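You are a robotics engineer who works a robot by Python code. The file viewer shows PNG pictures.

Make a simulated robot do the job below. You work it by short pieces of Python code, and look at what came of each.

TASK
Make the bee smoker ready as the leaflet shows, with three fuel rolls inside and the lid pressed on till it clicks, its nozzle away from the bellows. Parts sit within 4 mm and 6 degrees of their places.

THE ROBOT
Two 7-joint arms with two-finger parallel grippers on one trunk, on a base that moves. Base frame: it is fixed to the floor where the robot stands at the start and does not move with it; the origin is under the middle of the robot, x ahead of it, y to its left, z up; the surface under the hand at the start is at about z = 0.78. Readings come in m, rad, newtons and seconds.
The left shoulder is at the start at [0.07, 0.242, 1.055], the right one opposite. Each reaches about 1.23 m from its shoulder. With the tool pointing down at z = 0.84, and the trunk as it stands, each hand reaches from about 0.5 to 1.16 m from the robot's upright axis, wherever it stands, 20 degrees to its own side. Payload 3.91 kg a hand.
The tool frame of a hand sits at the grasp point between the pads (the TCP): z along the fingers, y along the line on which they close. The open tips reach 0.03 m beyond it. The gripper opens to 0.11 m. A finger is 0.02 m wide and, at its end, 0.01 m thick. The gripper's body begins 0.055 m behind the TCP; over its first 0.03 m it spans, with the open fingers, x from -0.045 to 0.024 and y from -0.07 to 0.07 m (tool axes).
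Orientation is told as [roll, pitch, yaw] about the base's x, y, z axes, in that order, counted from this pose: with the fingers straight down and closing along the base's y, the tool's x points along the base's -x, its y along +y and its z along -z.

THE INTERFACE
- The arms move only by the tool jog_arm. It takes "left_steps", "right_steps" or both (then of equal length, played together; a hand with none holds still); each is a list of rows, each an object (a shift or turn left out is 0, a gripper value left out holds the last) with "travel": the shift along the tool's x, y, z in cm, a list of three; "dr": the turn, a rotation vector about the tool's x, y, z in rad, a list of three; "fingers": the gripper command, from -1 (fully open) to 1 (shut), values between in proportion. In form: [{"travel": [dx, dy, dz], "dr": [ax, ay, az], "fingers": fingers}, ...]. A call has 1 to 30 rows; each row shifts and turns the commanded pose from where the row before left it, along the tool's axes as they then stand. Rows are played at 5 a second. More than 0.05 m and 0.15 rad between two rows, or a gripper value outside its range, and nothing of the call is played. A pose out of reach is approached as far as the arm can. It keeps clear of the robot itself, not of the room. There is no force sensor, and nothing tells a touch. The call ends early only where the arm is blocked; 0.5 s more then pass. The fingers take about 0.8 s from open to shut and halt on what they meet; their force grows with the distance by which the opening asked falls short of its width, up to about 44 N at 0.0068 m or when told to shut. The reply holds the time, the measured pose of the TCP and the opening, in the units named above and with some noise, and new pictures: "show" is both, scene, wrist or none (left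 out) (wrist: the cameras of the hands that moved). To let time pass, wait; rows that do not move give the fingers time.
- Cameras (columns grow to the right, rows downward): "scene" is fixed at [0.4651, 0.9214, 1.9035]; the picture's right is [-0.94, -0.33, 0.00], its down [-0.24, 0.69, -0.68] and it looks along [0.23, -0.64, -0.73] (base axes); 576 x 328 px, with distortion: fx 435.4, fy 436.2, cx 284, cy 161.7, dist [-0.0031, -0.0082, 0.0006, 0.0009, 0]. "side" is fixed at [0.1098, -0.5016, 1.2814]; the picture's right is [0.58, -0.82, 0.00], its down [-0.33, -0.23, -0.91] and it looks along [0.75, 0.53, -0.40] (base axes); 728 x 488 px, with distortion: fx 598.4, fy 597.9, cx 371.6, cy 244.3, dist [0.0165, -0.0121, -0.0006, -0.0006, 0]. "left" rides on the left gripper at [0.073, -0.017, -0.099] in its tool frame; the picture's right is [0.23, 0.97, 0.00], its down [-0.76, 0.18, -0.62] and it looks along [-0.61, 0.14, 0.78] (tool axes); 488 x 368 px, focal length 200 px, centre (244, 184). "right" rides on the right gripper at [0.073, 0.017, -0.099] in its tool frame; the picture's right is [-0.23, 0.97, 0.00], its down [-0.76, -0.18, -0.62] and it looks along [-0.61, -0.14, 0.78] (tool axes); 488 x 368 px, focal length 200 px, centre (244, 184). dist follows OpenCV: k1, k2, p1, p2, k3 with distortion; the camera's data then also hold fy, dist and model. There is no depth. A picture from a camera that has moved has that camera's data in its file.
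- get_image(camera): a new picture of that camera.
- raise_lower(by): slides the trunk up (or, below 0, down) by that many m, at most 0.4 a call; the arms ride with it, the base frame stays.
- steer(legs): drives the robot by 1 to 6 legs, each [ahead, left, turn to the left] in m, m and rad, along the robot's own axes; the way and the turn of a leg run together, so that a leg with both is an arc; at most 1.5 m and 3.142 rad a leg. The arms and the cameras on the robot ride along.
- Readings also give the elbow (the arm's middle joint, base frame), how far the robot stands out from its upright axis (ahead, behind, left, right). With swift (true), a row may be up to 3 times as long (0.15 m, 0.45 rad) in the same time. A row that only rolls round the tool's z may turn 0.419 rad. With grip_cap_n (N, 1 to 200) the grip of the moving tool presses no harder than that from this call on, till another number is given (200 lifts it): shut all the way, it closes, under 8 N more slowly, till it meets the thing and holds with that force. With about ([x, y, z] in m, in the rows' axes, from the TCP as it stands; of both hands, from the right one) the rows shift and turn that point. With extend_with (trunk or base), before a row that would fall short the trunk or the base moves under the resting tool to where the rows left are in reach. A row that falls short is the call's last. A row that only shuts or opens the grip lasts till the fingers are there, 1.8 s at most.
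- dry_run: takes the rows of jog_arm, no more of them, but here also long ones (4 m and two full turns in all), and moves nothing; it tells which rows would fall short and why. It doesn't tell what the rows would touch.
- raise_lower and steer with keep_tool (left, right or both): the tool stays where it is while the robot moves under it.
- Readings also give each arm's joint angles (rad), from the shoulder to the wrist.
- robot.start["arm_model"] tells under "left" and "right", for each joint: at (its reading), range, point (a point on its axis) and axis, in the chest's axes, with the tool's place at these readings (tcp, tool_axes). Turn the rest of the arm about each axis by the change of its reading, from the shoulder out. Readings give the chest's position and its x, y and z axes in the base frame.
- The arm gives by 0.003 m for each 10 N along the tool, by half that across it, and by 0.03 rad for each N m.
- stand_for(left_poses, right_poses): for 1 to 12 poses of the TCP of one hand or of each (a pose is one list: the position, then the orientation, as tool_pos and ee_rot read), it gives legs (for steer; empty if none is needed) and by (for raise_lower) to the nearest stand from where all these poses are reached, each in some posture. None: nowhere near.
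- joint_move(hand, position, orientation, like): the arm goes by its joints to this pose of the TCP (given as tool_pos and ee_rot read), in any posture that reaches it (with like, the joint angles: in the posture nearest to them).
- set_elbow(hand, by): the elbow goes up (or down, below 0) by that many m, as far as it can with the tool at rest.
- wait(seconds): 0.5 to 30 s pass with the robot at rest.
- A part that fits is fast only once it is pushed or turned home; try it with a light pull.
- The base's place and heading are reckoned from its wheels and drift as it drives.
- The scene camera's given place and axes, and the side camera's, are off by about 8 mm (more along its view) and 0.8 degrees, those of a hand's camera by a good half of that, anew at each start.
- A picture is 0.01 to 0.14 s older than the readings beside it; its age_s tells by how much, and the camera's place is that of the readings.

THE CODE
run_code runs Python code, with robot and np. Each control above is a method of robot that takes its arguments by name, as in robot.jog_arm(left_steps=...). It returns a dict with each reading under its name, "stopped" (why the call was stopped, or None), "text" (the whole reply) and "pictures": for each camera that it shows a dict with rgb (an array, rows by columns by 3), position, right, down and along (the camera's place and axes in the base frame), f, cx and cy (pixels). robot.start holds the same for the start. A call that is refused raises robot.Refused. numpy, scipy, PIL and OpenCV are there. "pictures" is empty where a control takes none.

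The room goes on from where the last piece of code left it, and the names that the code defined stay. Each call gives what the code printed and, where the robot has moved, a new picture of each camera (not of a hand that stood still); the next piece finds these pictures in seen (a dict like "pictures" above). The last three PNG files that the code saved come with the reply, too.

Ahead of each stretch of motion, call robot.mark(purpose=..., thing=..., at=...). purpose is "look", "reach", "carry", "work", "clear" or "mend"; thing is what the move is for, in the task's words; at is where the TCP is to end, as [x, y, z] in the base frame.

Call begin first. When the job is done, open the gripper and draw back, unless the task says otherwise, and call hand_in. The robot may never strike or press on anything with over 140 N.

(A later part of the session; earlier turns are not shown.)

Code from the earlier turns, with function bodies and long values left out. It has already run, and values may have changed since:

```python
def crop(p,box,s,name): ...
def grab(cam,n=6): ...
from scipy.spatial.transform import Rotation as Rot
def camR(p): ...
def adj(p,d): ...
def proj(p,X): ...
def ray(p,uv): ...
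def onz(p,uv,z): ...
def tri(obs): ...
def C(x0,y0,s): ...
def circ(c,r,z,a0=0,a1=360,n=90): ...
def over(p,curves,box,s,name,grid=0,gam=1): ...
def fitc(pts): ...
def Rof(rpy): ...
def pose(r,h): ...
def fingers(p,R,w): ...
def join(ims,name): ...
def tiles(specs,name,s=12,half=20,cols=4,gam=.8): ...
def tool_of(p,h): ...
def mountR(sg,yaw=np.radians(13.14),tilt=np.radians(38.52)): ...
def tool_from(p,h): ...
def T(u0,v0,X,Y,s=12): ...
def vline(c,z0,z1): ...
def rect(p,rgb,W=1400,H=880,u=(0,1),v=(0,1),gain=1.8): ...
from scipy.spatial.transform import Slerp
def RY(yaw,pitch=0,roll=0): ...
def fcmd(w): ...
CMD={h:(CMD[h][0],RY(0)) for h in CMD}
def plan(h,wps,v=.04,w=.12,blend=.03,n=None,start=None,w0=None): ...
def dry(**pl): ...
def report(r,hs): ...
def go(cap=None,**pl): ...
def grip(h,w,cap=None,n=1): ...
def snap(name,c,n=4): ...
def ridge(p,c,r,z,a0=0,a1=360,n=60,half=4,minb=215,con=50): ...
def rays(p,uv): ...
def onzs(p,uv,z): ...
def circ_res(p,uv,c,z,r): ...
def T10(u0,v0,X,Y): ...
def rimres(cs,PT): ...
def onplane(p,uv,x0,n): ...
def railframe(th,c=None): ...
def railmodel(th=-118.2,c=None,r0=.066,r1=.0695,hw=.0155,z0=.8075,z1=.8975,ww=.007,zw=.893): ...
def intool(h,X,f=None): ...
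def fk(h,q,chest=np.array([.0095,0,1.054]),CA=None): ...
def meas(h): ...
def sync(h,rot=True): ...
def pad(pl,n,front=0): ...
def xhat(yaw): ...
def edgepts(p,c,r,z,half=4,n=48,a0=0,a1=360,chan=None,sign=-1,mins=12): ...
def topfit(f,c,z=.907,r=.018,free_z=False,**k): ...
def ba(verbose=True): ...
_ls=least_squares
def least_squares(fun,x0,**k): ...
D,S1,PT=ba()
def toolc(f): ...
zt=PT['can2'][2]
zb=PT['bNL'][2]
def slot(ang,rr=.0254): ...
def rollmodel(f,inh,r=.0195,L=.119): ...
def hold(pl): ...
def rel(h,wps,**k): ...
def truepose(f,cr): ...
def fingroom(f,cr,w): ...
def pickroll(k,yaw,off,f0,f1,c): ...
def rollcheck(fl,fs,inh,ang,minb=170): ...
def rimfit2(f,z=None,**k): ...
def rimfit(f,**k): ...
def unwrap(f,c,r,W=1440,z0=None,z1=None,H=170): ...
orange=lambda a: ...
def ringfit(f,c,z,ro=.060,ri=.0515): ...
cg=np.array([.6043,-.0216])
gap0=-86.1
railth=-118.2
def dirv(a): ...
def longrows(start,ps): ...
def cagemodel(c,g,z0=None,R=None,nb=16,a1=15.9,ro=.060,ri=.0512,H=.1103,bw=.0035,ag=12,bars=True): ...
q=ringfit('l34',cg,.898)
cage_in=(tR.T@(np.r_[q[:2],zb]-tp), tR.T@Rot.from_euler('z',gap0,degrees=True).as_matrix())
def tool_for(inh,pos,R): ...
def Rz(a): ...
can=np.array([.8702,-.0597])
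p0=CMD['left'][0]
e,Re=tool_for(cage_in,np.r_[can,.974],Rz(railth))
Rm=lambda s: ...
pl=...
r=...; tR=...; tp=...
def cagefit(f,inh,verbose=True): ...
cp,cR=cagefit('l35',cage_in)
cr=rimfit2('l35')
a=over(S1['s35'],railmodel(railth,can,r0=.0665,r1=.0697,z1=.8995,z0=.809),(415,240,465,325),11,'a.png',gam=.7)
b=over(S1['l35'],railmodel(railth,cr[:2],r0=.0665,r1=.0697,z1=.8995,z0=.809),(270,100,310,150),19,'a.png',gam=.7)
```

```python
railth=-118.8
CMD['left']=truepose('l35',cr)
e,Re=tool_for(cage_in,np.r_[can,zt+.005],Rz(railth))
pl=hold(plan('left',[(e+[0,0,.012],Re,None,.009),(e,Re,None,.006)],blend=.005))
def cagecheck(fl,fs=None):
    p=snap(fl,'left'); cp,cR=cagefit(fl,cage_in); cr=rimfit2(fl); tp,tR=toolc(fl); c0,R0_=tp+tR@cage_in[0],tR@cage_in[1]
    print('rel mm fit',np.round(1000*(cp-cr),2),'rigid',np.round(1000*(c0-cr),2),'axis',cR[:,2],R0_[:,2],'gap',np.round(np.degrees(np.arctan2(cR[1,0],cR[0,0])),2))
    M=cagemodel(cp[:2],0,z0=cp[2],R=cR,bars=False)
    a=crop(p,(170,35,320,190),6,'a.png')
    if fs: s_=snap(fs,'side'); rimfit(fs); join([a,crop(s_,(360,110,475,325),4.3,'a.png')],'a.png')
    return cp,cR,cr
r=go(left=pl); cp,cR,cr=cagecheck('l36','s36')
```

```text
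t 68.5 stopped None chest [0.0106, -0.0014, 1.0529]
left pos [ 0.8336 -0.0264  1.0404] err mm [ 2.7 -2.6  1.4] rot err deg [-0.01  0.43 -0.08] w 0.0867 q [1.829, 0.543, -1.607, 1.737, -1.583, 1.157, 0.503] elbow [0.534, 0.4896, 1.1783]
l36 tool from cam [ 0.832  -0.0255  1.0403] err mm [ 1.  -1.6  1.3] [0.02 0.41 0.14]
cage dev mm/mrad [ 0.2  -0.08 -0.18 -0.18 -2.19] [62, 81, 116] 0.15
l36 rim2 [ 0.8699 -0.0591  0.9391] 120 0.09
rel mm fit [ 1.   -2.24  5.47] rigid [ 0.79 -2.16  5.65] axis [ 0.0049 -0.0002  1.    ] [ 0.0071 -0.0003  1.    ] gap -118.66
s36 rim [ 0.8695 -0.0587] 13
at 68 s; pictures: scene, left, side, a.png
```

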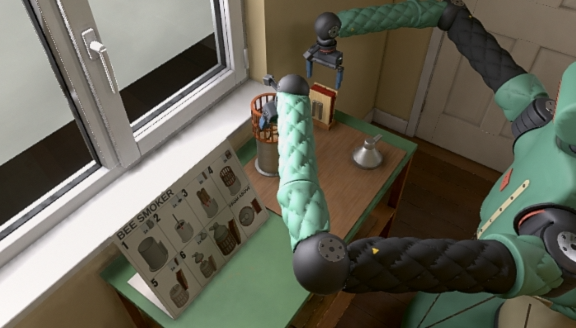

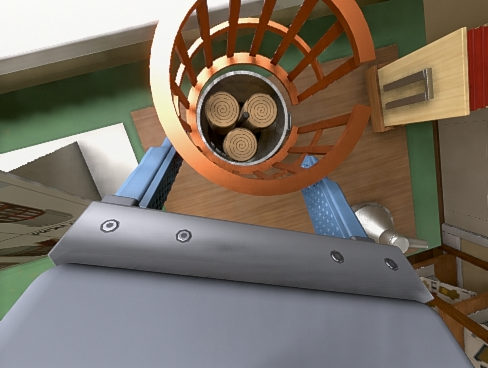

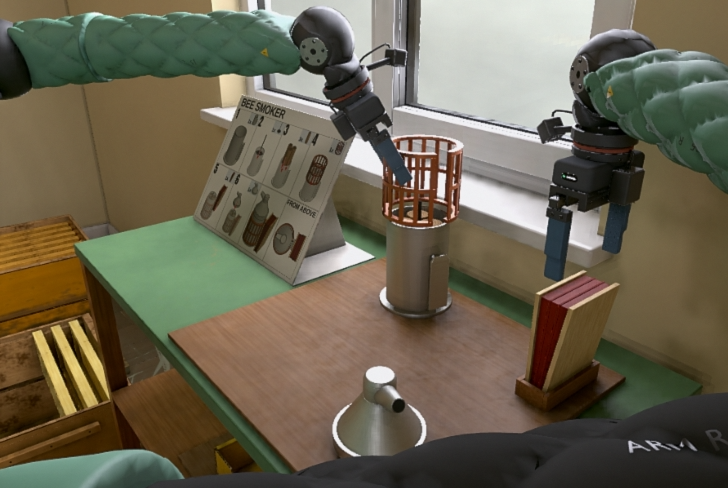

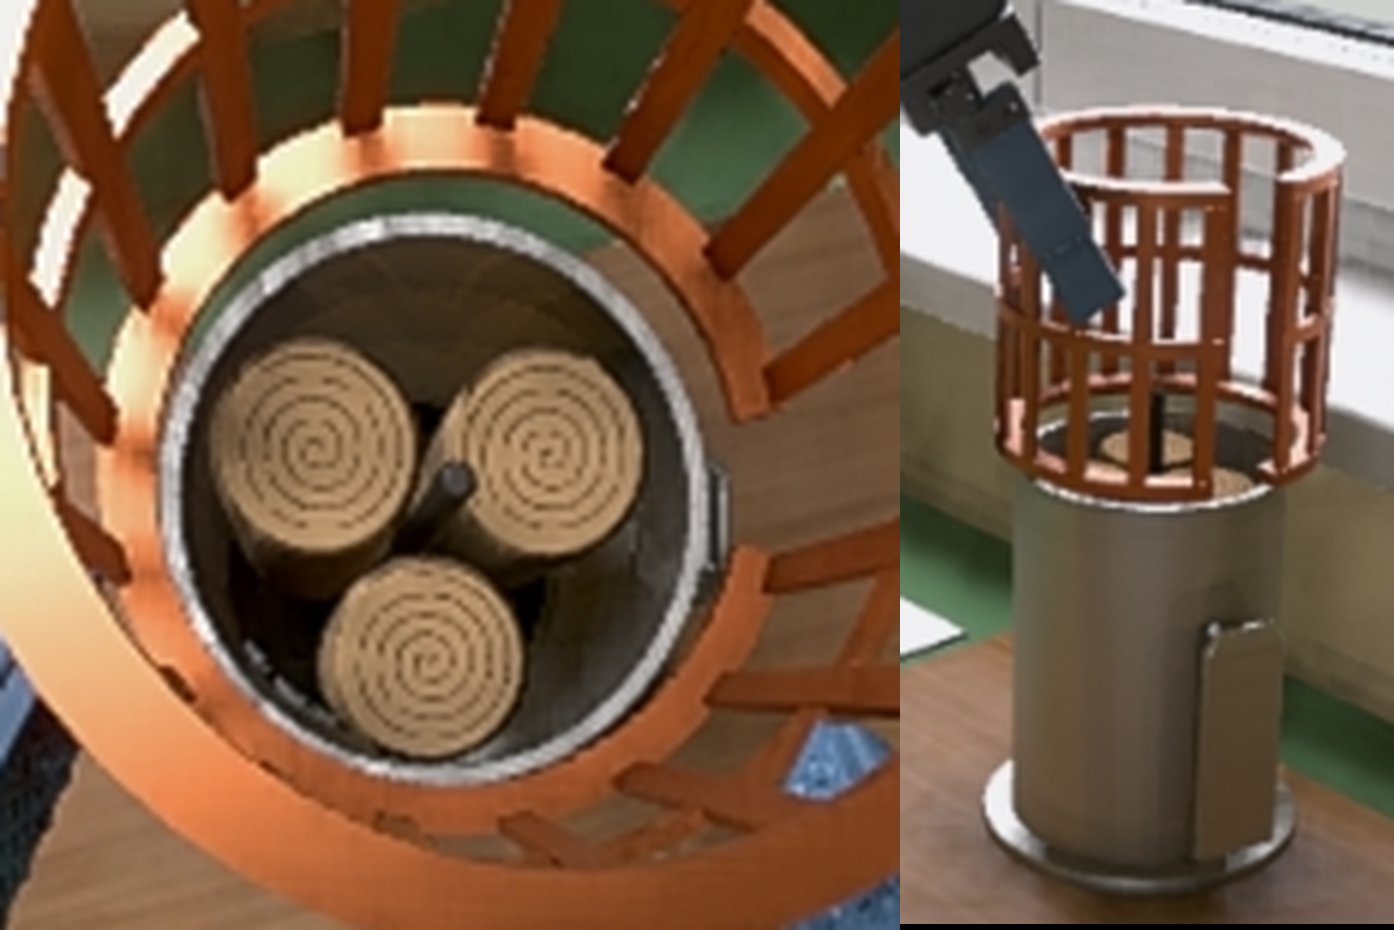

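```python
def nudge(h,d,v=.004,n=None,keep=True):
    CMD[h]=(CMD[h][0],CMD[h][1]); pl=rel(h,[(d,None,None,v)],n=n); return go(**{h:hold(pl) if keep else pl})
CMD['left']=(truepose('l36',cr)[0],CMD['left'][1])
nudge('left',[-.0009,.0021,-.002],n=2); cp,cR,cr=cagecheck('l37')
```

```text
t 69.1 stopped None chest [0.0106, -0.0014, 1.0529]
left pos [ 0.8312 -0.025   1.0375] err mm [-0.2 -1.  -0.5] rot err deg [-0.01  0.43 -0.08] w 0.0867 q [1.826, 0.55, -1.609, 1.747, -1.587, 1.155, 0.506] elbow [0.5334, 0.4896, 1.1765]
l37 tool from cam [ 0.8284 -0.0245  1.0375] err mm [-3.  -0.5 -0.5] [-0.03  0.49 -0.09]
cage dev mm/mrad [ 0.28 -0.03 -0.18  0.33 -3.07] [63, 82, 139] 0.17
l37 rim2 [ 0.8683 -0.0598  0.9393] 110 0.1
rel mm fit [-1.25 -0.72  2.37] rigid [-1.54 -0.69  2.54] axis [0.0055 0.0002 1.    ] [0.0086 0.0006 1.    ] gap -118.89
at 69 s; pictures: scene, side, a.png
```

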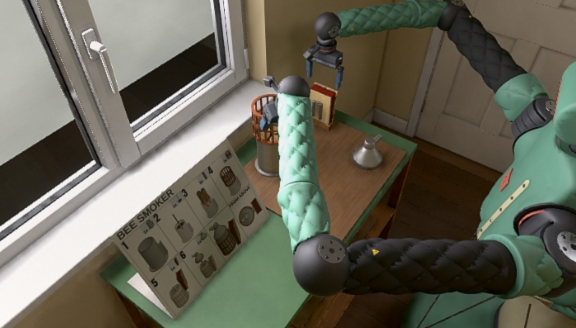

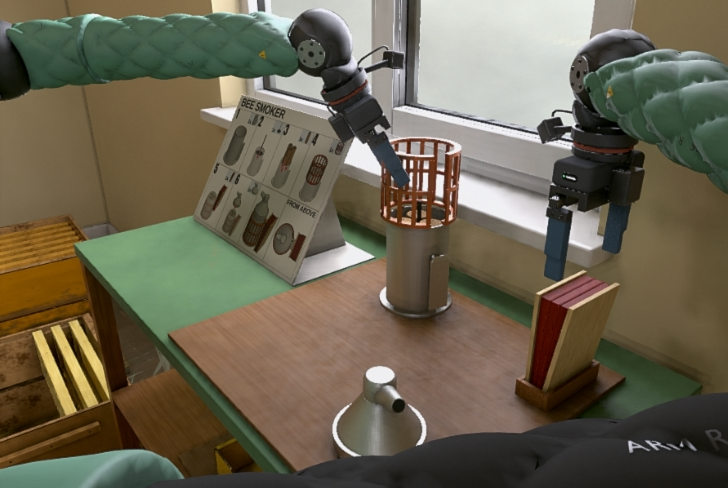

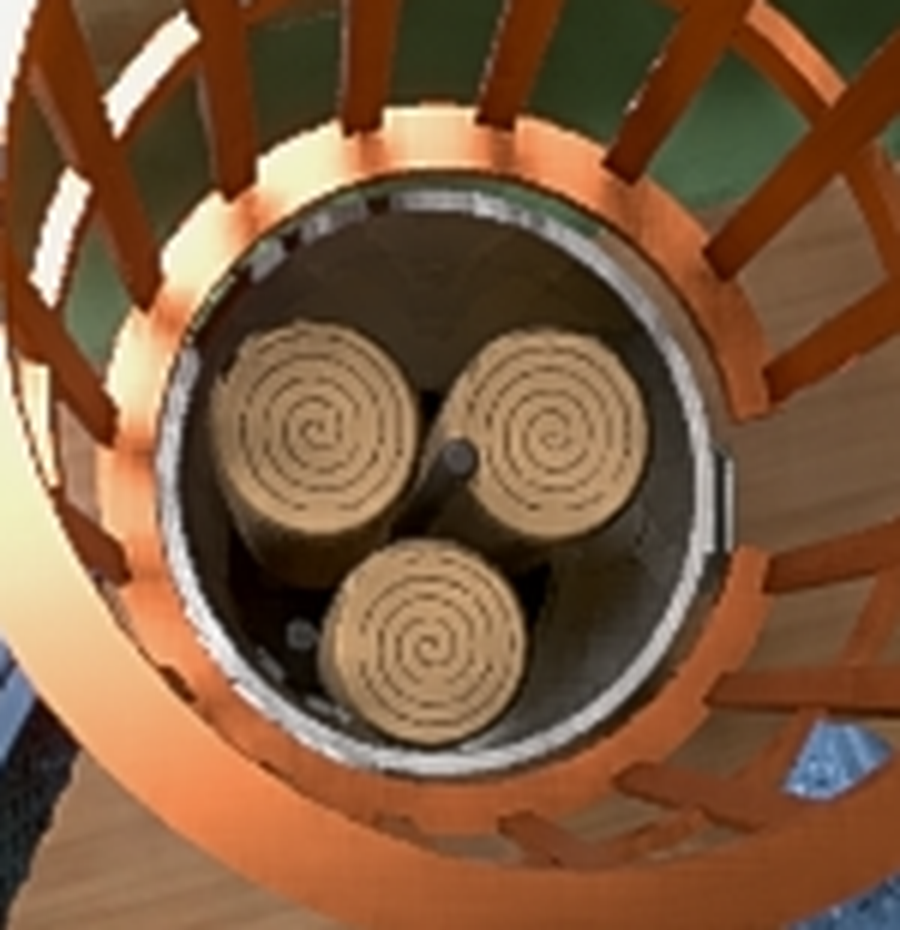

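```python
nudge('left',[.001,.0005,-.0005],n=2); cp,cR,cr=cagecheck('l38')
```

```text
t 69.8 stopped None chest [0.0106, -0.0014, 1.0529]
left pos [ 0.8321 -0.0233  1.035 ] err mm [-0.3  0.2 -2.5] rot err deg [-0.01  0.43 -0.08] w 0.0867 q [1.826, 0.55, -1.609, 1.745, -1.588, 1.155, 0.504] elbow [0.5349, 0.4936, 1.1744]
l38 tool from cam [ 0.831  -0.0231  1.0358] err mm [-1.4  0.4 -1.6] [-0.03  0.45 -0.03]
cage dev mm/mrad [ 0.29 -0.05 -0.18  0.21 -3.07] [63, 82, 135] 0.16
l38 rim2 [ 0.8706 -0.0592  0.9382] 118 0.1
rel mm fit [-0.81  0.06  1.82] rigid [-1.1   0.11  2.01] axis [0.0047 0.0003 1.    ] [0.0078 0.0005 1.    ] gap -118.83
at 70 s; pictures: scene, side, a.png
```

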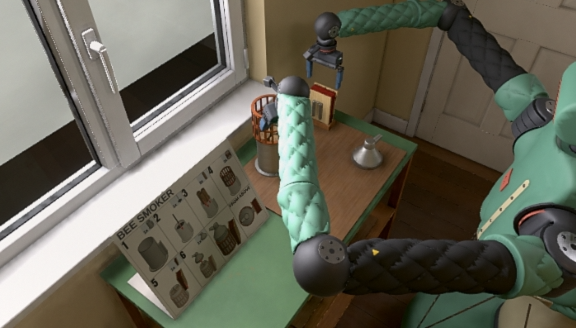

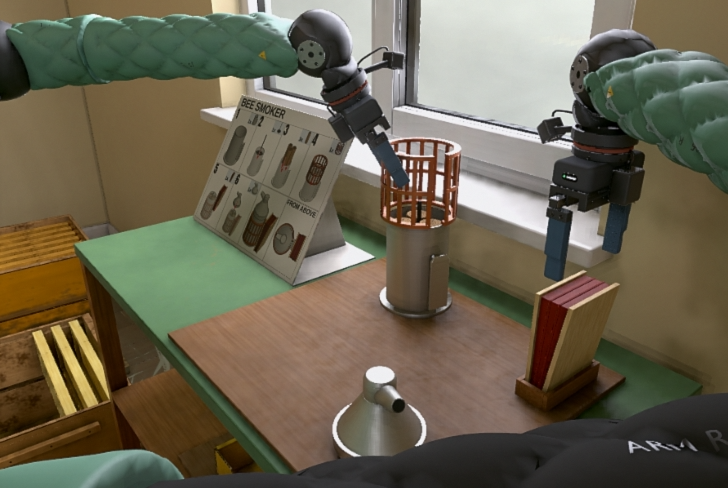

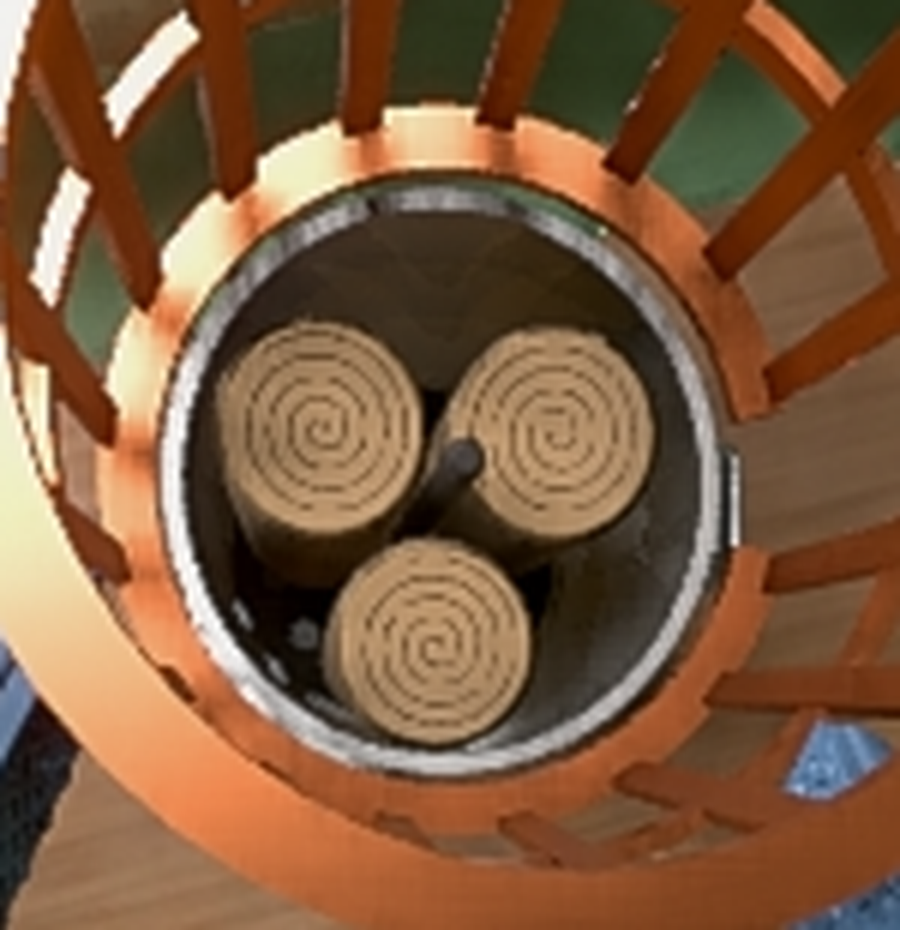

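```python
pl=hold(rel('left',[([.0008,0,-.0008],None,None,.001),([.0008,0,-.007],None,None,.003)],blend=.0003,n=4))
go(left=pl); cp,cR,cr=cagecheck('l39','s39')
```

```text
t 70.9 stopped None chest [0.0106, -0.0015, 1.0527]
left pos [ 0.8321 -0.0236  1.0305] err mm [-1.1 -0.1  0. ] rot err deg [-0.01  0.43 -0.08] w 0.0867 q [1.829, 0.55, -1.627, 1.749, -1.588, 1.14, 0.508] elbow [0.5345, 0.4939, 1.1758]
l39 tool from cam [ 0.8314 -0.0246  1.0302] err mm [-1.8 -1.1 -0.3] [ 0.1   0.37 -0.01]
cage dev mm/mrad [ 0.27 -0.09 -0.14 -0.33 -3.02] [64, 81, 138] 0.16
l39 rim2 [ 0.8705 -0.0607  0.9386] 119 0.09
rel mm fit [-0.18  0.28 -4.18] rigid [-0.46  0.37 -4.03] axis [ 0.0035 -0.0013  1.    ] [ 0.0065 -0.0017  1.    ] gap -118.81
s39 rim [ 0.8713 -0.0615] 13
at 71 s; pictures: scene, left, side, a.png
```

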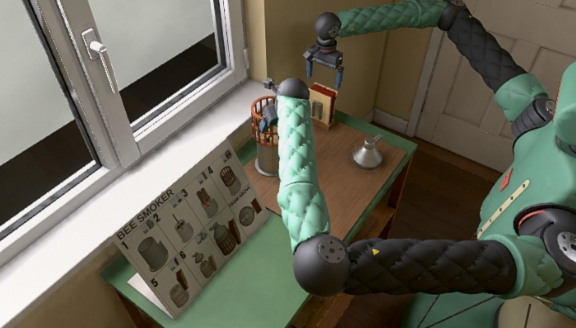

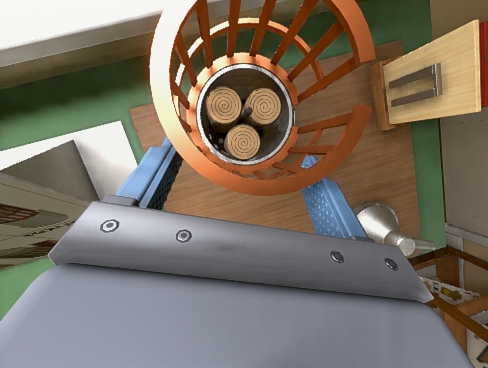

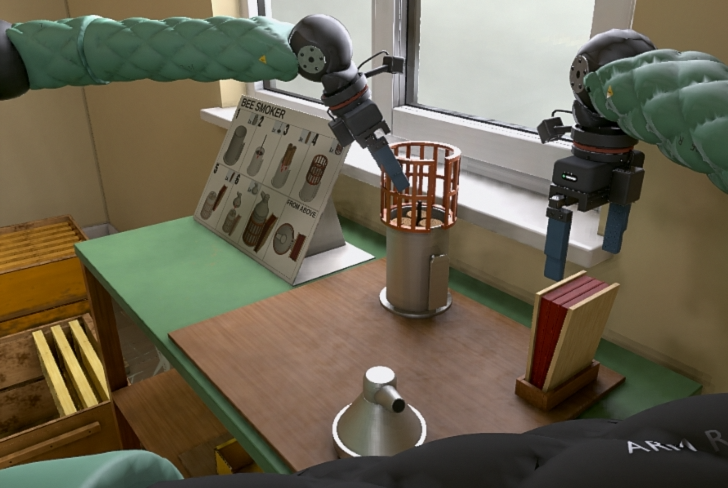

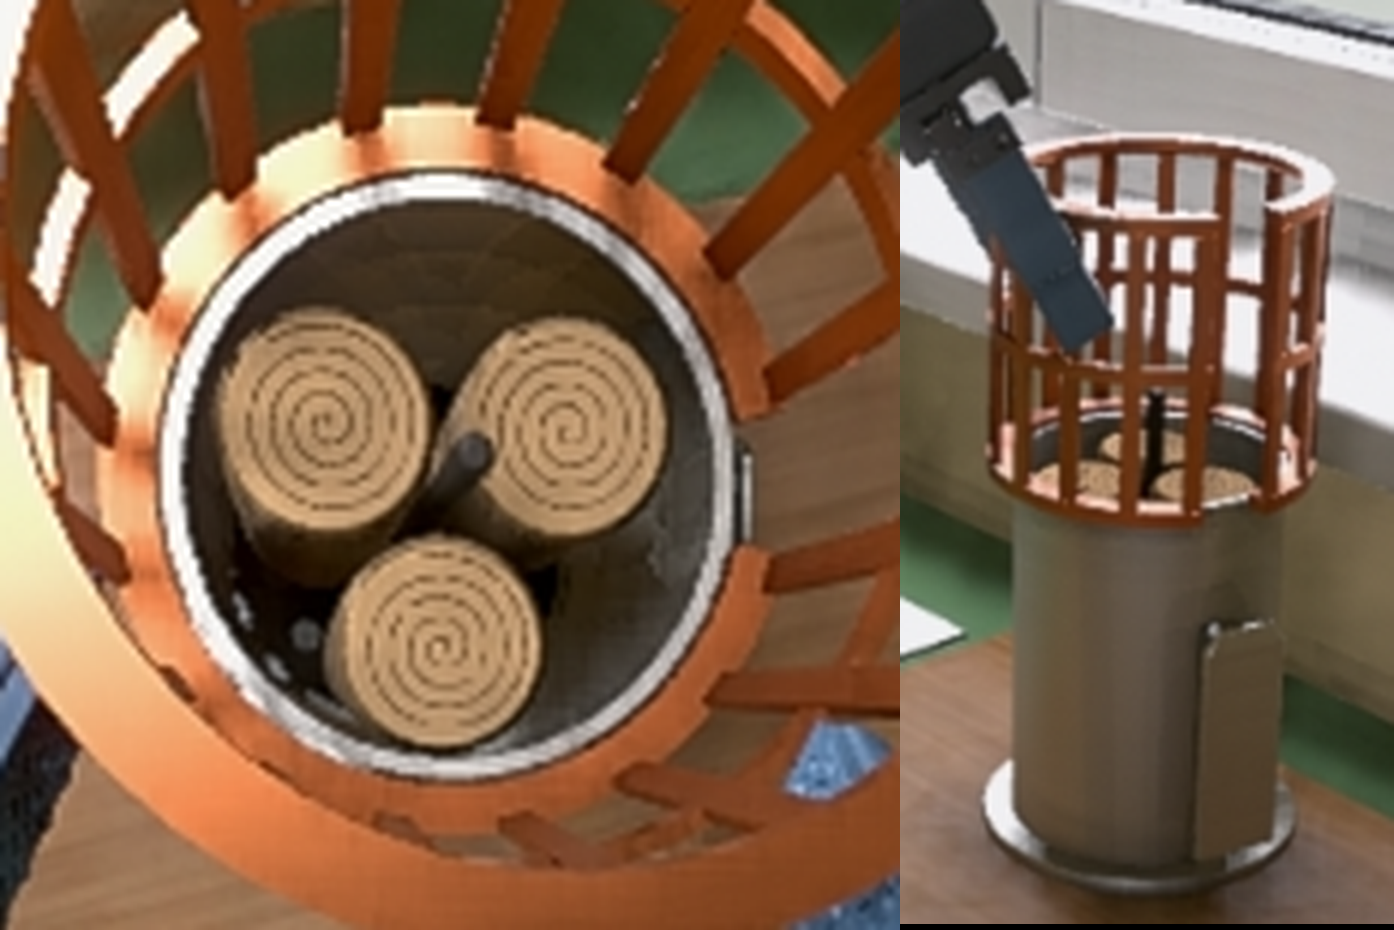

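```python
def rimfit2(f,z=None,**k):
    p=S1[f]; q=np.r_[can,zt]
    for hf in [5,3,2]:
        uv=edgepts(p,q[:2],.0466,q[2],half=hf,n=120,sign=1,mins=12,chan=lambda a:a.min(2),**k)
        s=_ls(lambda q:np.r_[circ_res(p,uv,q[:2],q[2],.0466),(q[2]-zt)/.003],q,loss='cauchy',f_scale=.3,x_scale=.001); q=s.x
    print(f,'rim2',q,len(uv),np.round(np.median(np.abs(s.fun)),2)); return q
def cagecheck2(fl,fs):
    p=snap(fl,'left'); cr=rimfit2(fl); tp,tR=toolc(fl); c0,R_=tp+tR@cage_in[0],tR@cage_in[1]; cp,cR=cagefit(fl,cage_in)
    top=c0+R_@[0,0,.104]; print('bottom rel',np.round(1000*(c0-cr),2),'top ring rel',np.round(1000*(top-cr),2),np.round(1000*(cp+cR@[0,0,.104]-cr),2),'axis',R_[:,2],'gap',np.round(np.degrees(np.arctan2(R_[1,0],R_[0,0])),2))
    s_=snap(fs,'side'); join([over(p,[circ(cr,.0466,cr[2])],(130,0,390,215),3.6,'a.png'),crop(s_,(360,140,475,325),4.3,'a.png')],'a.png'); return c0,R_,cr
nudge('left',[0,0,-.048],v=.012); c0,R_,cr=cagecheck2('l40','s40')
```

```text
t 72.4 stopped None chest [0.0108, -0.0015, 1.0527]
left pos [ 0.8294 -0.0237  0.9814] err mm [-3.8 -0.2 -1.1] rot err deg [-0.17  0.26 -0.09] w 0.0867 q [1.778, 0.559, -1.649, 1.775, -1.653, 1.096, 0.534] elbow [0.5403, 0.498, 1.1517]
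l40 tool from cam [ 0.8307 -0.0229  0.9807] err mm [-2.5  0.6 -1.8] [-0.19  0.35 -0.05]
l40 rim2 [ 0.8705 -0.0593  0.938 ] 120 0.1
cage dev mm/mrad [-0.24 -0.24 -0.23 -1.64  3.66] [65, 87, 28] 0.17
bottom rel [ -1.11   0.13 -52.74] top ring rel [-0.48  0.47 51.26] [-0.34  0.4  51.03] axis [0.006  0.0033 1.    ] gap -118.85
at 72 s; pictures: scene, left, side, a.png
```

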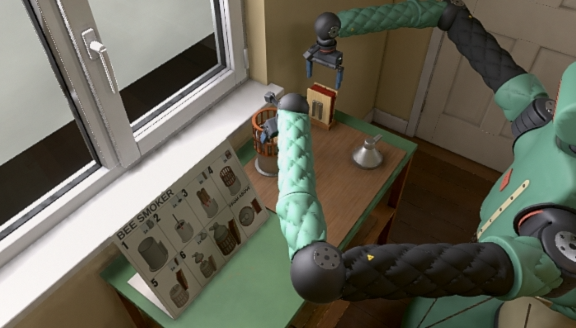

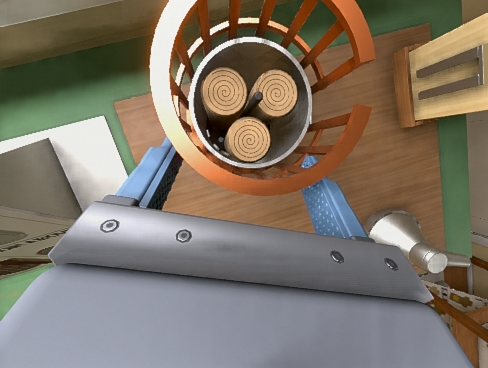

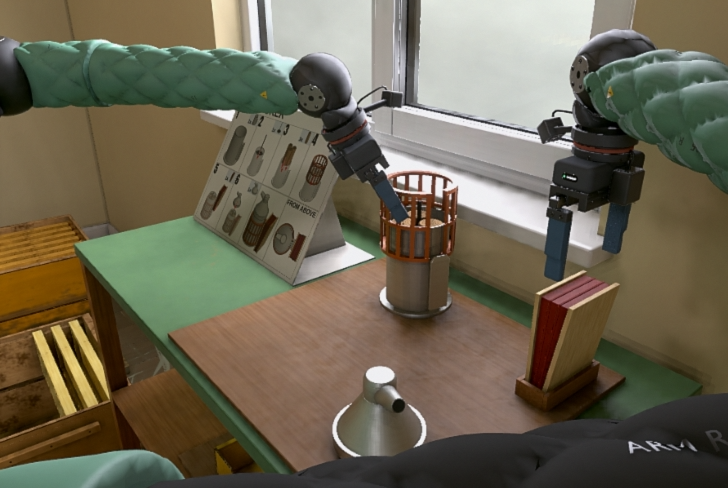

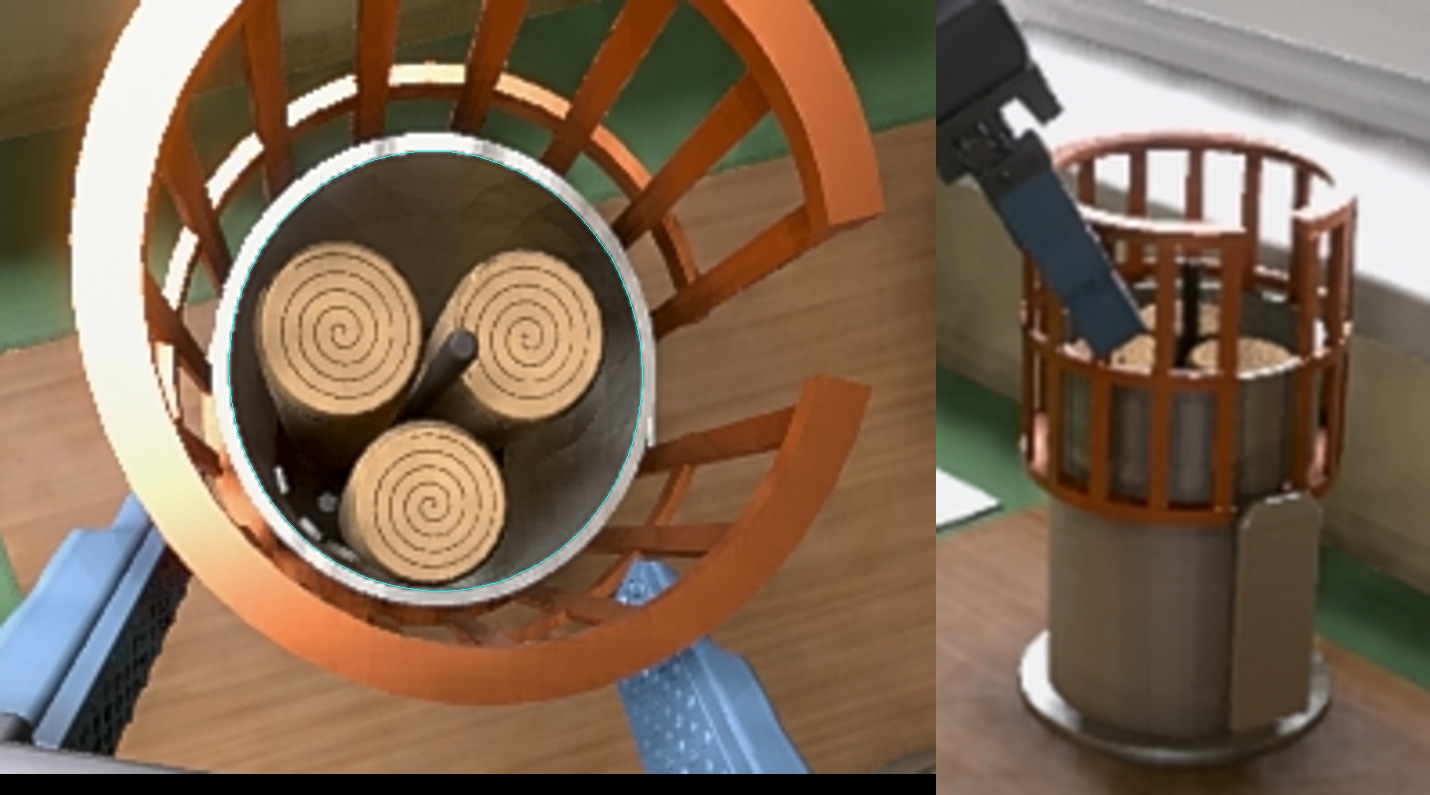

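```python
nudge('left',[.0007,-.0003,-.0465],v=.012); c0,R_,cr=cagecheck2('l41','s41')
```

```text
t 73.9 stopped None chest [0.0119, -0.0009, 1.0558]
left pos [ 0.8332 -0.0244  0.9361] err mm [-0.7 -0.6  0.1] rot err deg [ 0.03  0.62 -0.08] w 0.0867 q [1.735, 0.555, -1.682, 1.777, -1.703, 1.056, 0.548] elbow [0.5423, 0.4949, 1.1328]
l41 tool from cam [ 0.8326 -0.0246  0.9363] err mm [-1.4 -0.8  0.3] [ 0.06  0.5  -0.07]
l41 rim2 [ 0.8699 -0.0601  0.9389] 118 0.09
cage dev mm/mrad [-0.22  0.23 -0.08  3.22  2.5 ] [68, 93, 42] 0.2
bottom rel [  1.08  -0.28 -98.31] top ring rel [ 1.99 -0.4   5.69] [ 2.03 -0.5   5.61] axis [ 0.0088 -0.0011  1.    ] gap -118.87
at 74 s; pictures: scene, left, side, a.png
```

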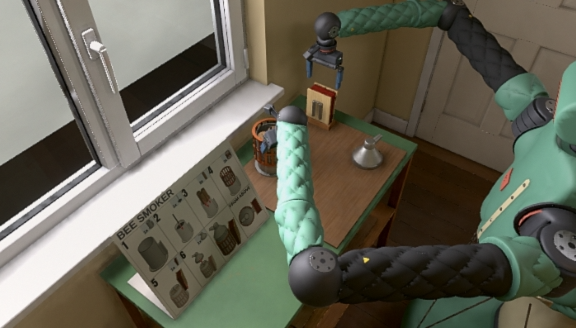

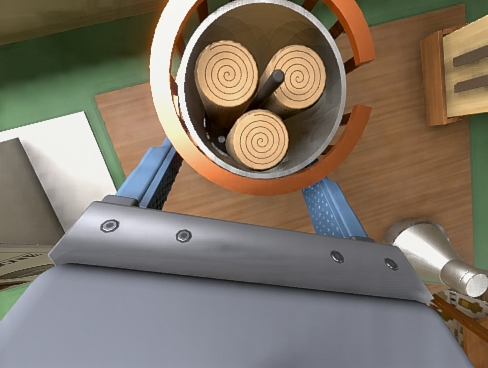

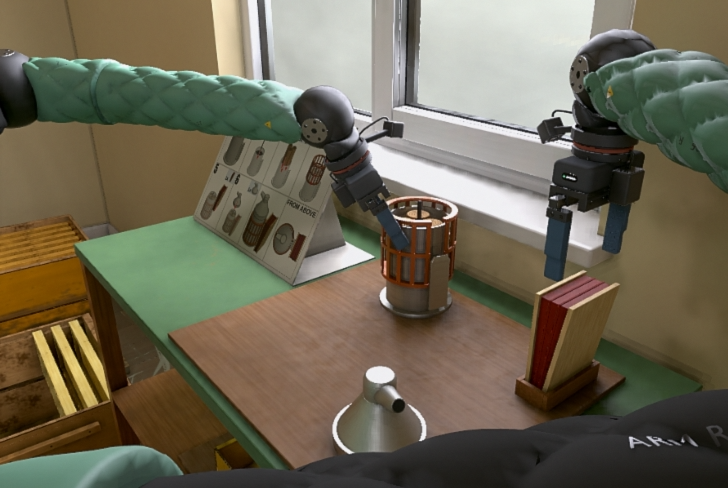

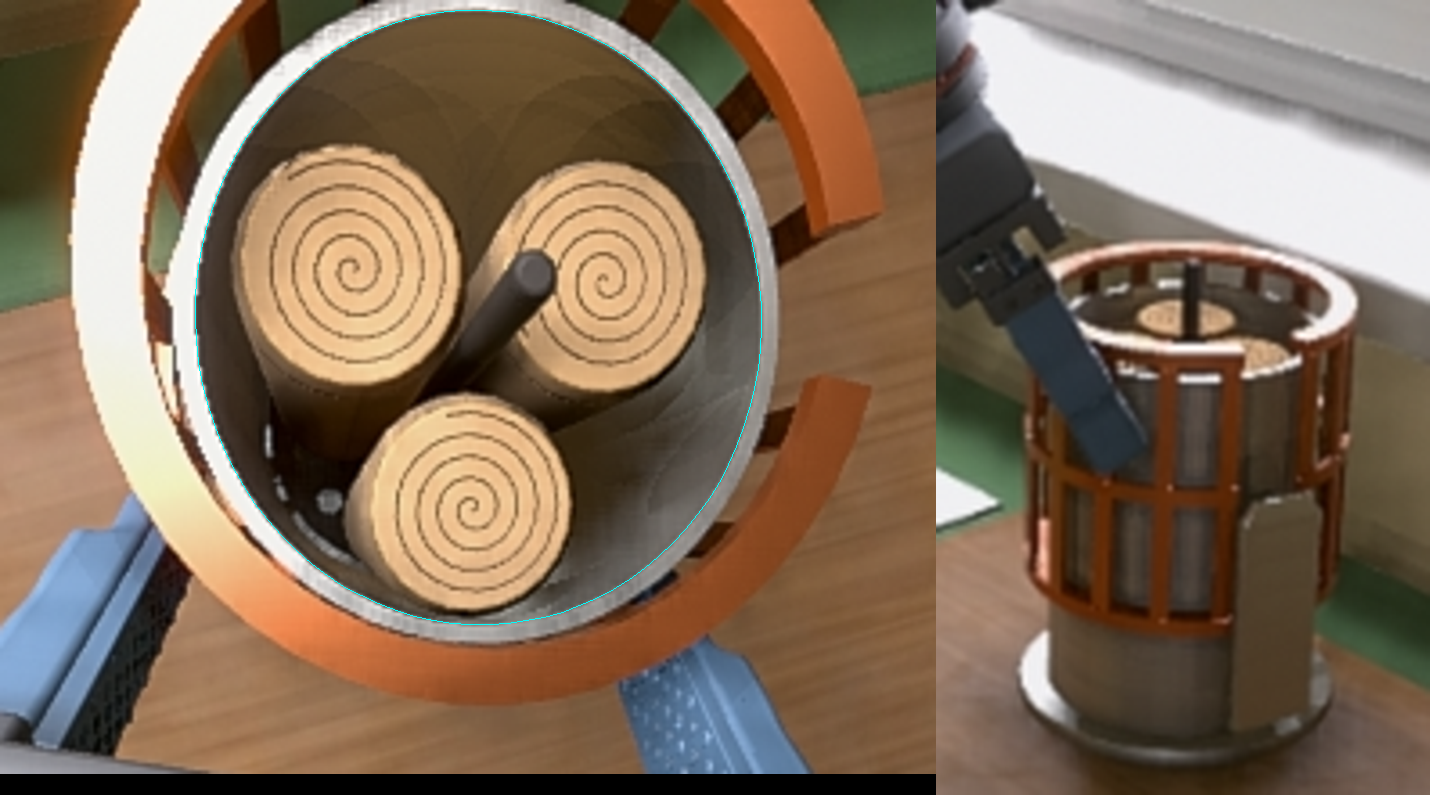

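```python
nudge('left',[-.0013,.0004,-.0025],n=2); c0,R_,cr=cagecheck2('l42','s42')
```

```text
t 74.6 stopped None chest [0.012, -0.001, 1.0558]
left pos [ 0.8315 -0.0234  0.933 ] err mm [-1.1  0.  -0.5] rot err deg [ 0.02  0.47 -0.08] w 0.0867 q [1.733, 0.557, -1.684, 1.782, -1.712, 1.052, 0.555] elbow [0.5441, 0.4976, 1.1281]
l42 tool from cam [ 0.8303 -0.0233  0.9329] err mm [-2.3  0.1 -0.6] [ 0.06  0.41 -0.04]
l42 rim2 [ 0.8693 -0.0588  0.9388] 104 0.09
cage dev mm/mrad [ 0.35 -0.12 -0.23 -0.38 -3.07] [67, 95, 49] 0.18
bottom rel [  -0.44   -0.36 -101.51] top ring rel [ 0.31 -0.47  2.48] [ 0.34 -0.55  2.26] axis [ 0.0072 -0.0011  1.    ] gap -118.84
at 75 s; pictures: scene, left, side, a.png
```

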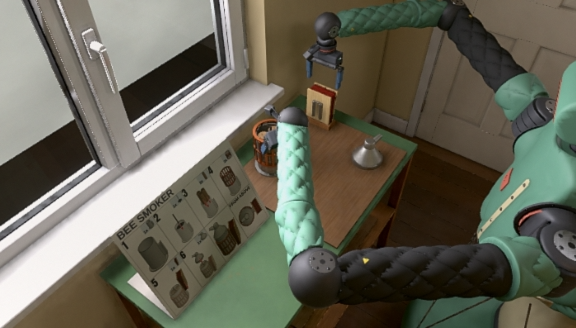

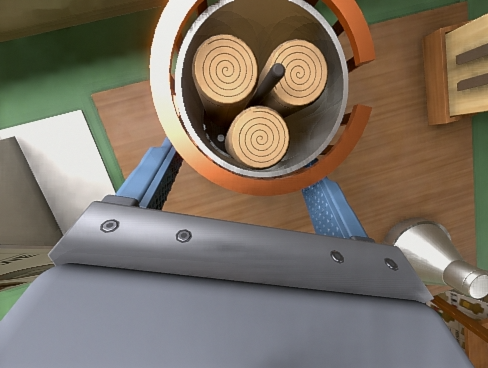

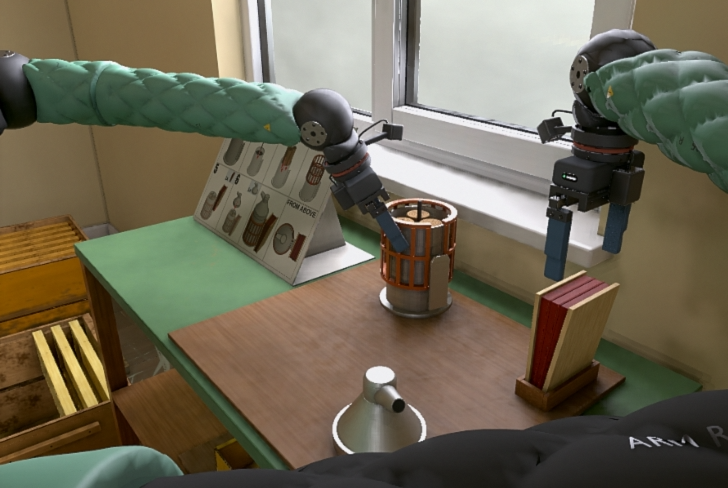

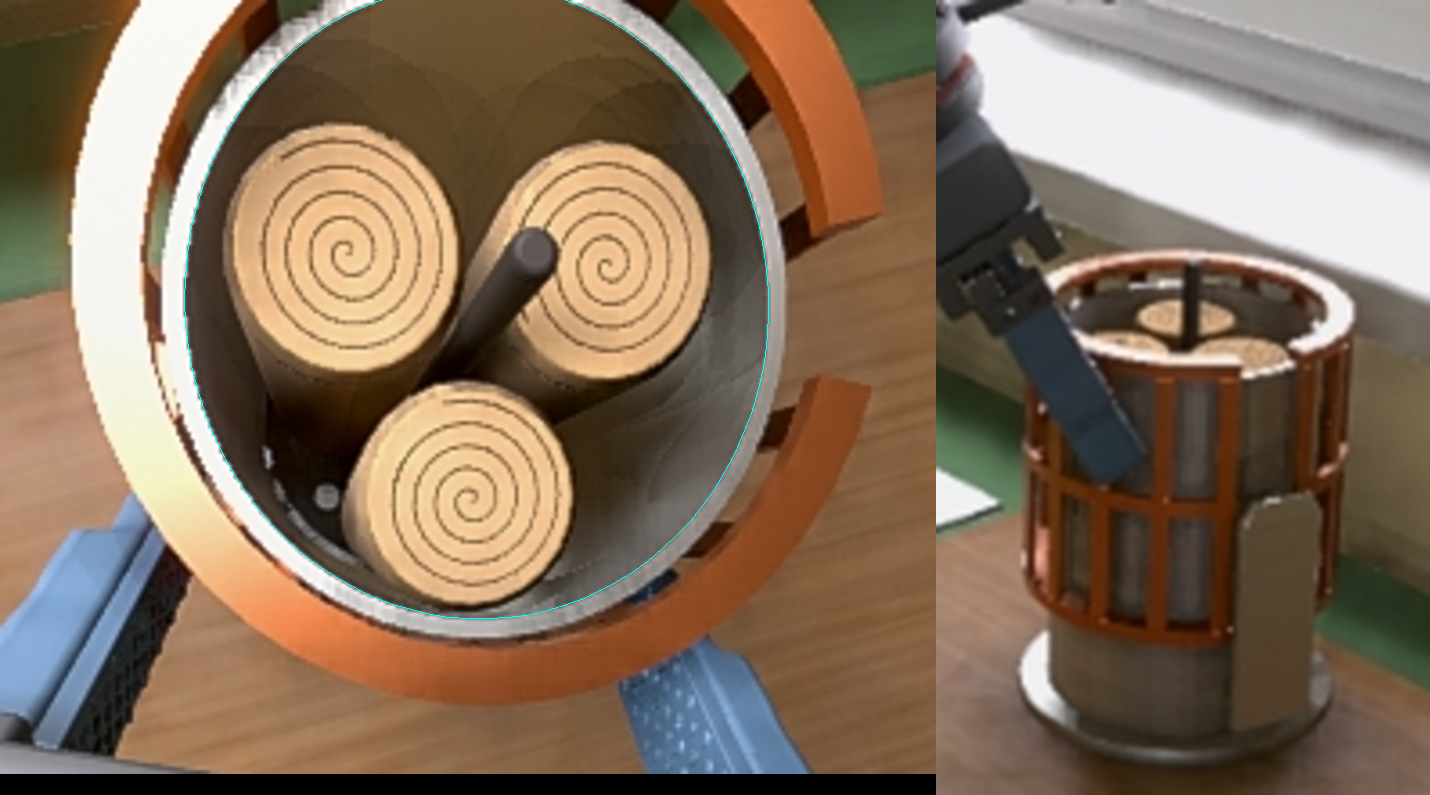

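```python
nudge('left',[0,.0003,-.009],v=.004); c0,R_,cr=cagecheck2('l43','s43')
print('foot',[ (z,np.round(topfit('s32',can,z,r=.061,mins=15,a0=100,a1=235)[0]-can,4)) for z in (.792,.794,.796)])
```

```text
t 75.6 stopped None chest [0.012, -0.001, 1.0558]
left pos [ 0.8314 -0.0231  0.9251] err mm [-1.2  0.   0.6] rot err deg [ 0.06  0.36 -0.03] w 0.0867 q [1.724, 0.557, -1.688, 1.785, -1.724, 1.047, 0.56] elbow [0.5457, 0.4966, 1.1233]
l43 tool from cam [ 0.8305 -0.0243  0.9255] err mm [-2.1 -1.2  1. ] [-0.04  0.27 -0.11]
l43 rim2 [ 0.8701 -0.06    0.9393] 95 0.1
cage dev mm/mrad [ 0.14 -0.35 -0.31 -3.22 -0.53] [68, 112, 37] 0.16
bottom rel [  -0.78   -0.28 -109.29] top ring rel [-0.29 -0.21 -5.29] [-0.21 -0.22 -5.6 ] axis [0.0047 0.0007 1.    ] gap -118.91
foot [(0.792, array([ 0.0084, -0.0033])), (0.794, array([ 0.0052, -0.0051])), (0.796, array([ 0.0021, -0.0069]))]
at 76 s; pictures: scene, left, side, a.png
```

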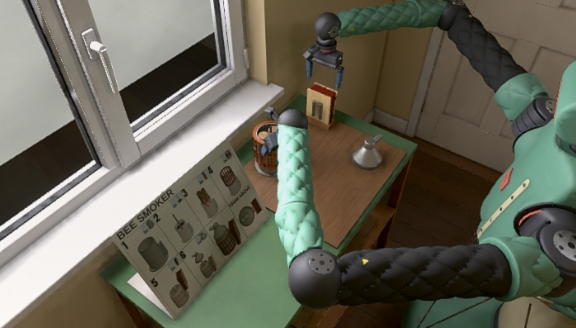

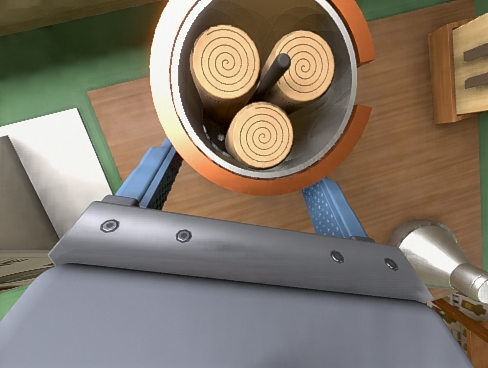

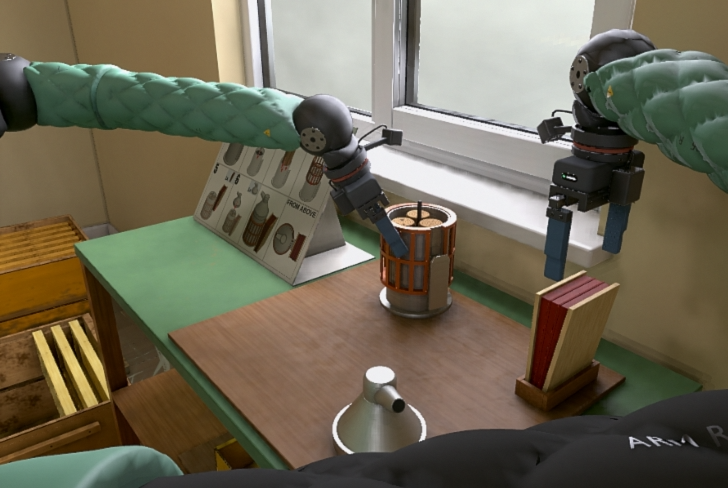

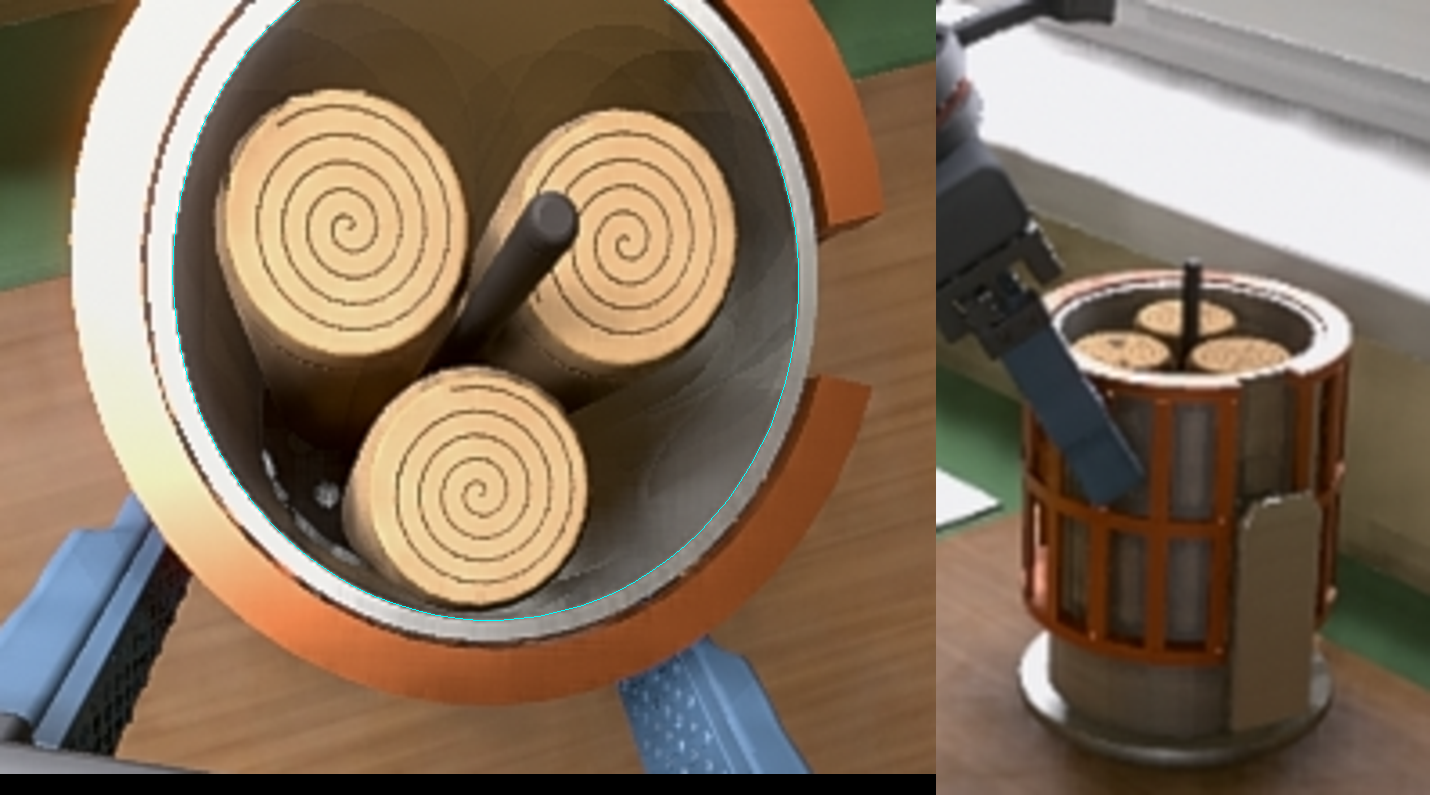

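```python
nudge('left',[0,0,-.0342],v=.01); c0,R_,cr=cagecheck2('l44','s44')
crop(S1['s44'],(370,215,465,325),9,'b.png')
```

```text
t 77.2 stopped None chest [0.0119, -0.0011, 1.0558]
left pos [ 0.8327 -0.0243  0.8887] err mm [ 0.1 -1.2 -1.6] rot err deg [-0.01  0.43 -0.08] w 0.0867 q [1.684, 0.557, -1.703, 1.785, -1.768, 1.019, 0.569] elbow [0.5459, 0.4981, 1.1063]
l44 tool from cam [ 0.8327 -0.0235  0.8904] err mm [ 0.1 -0.4  0.2] [ 0.03  0.42 -0.03]
l44 rim2 [ 0.8711 -0.0592  0.9392] 60 0.1
cage dev mm/mrad [ 0.    0.06  0.26  2.47 -0.73] [44, 26, 13] 0.27
bottom rel [   0.18   -0.16 -144.41] top ring rel [  0.95  -0.22 -40.41] [  0.87  -0.41 -40.14] axis [ 0.0074 -0.0005  1.    ] gap -118.83
at 77 s; pictures: scene, left, side, a.png, b.png
```

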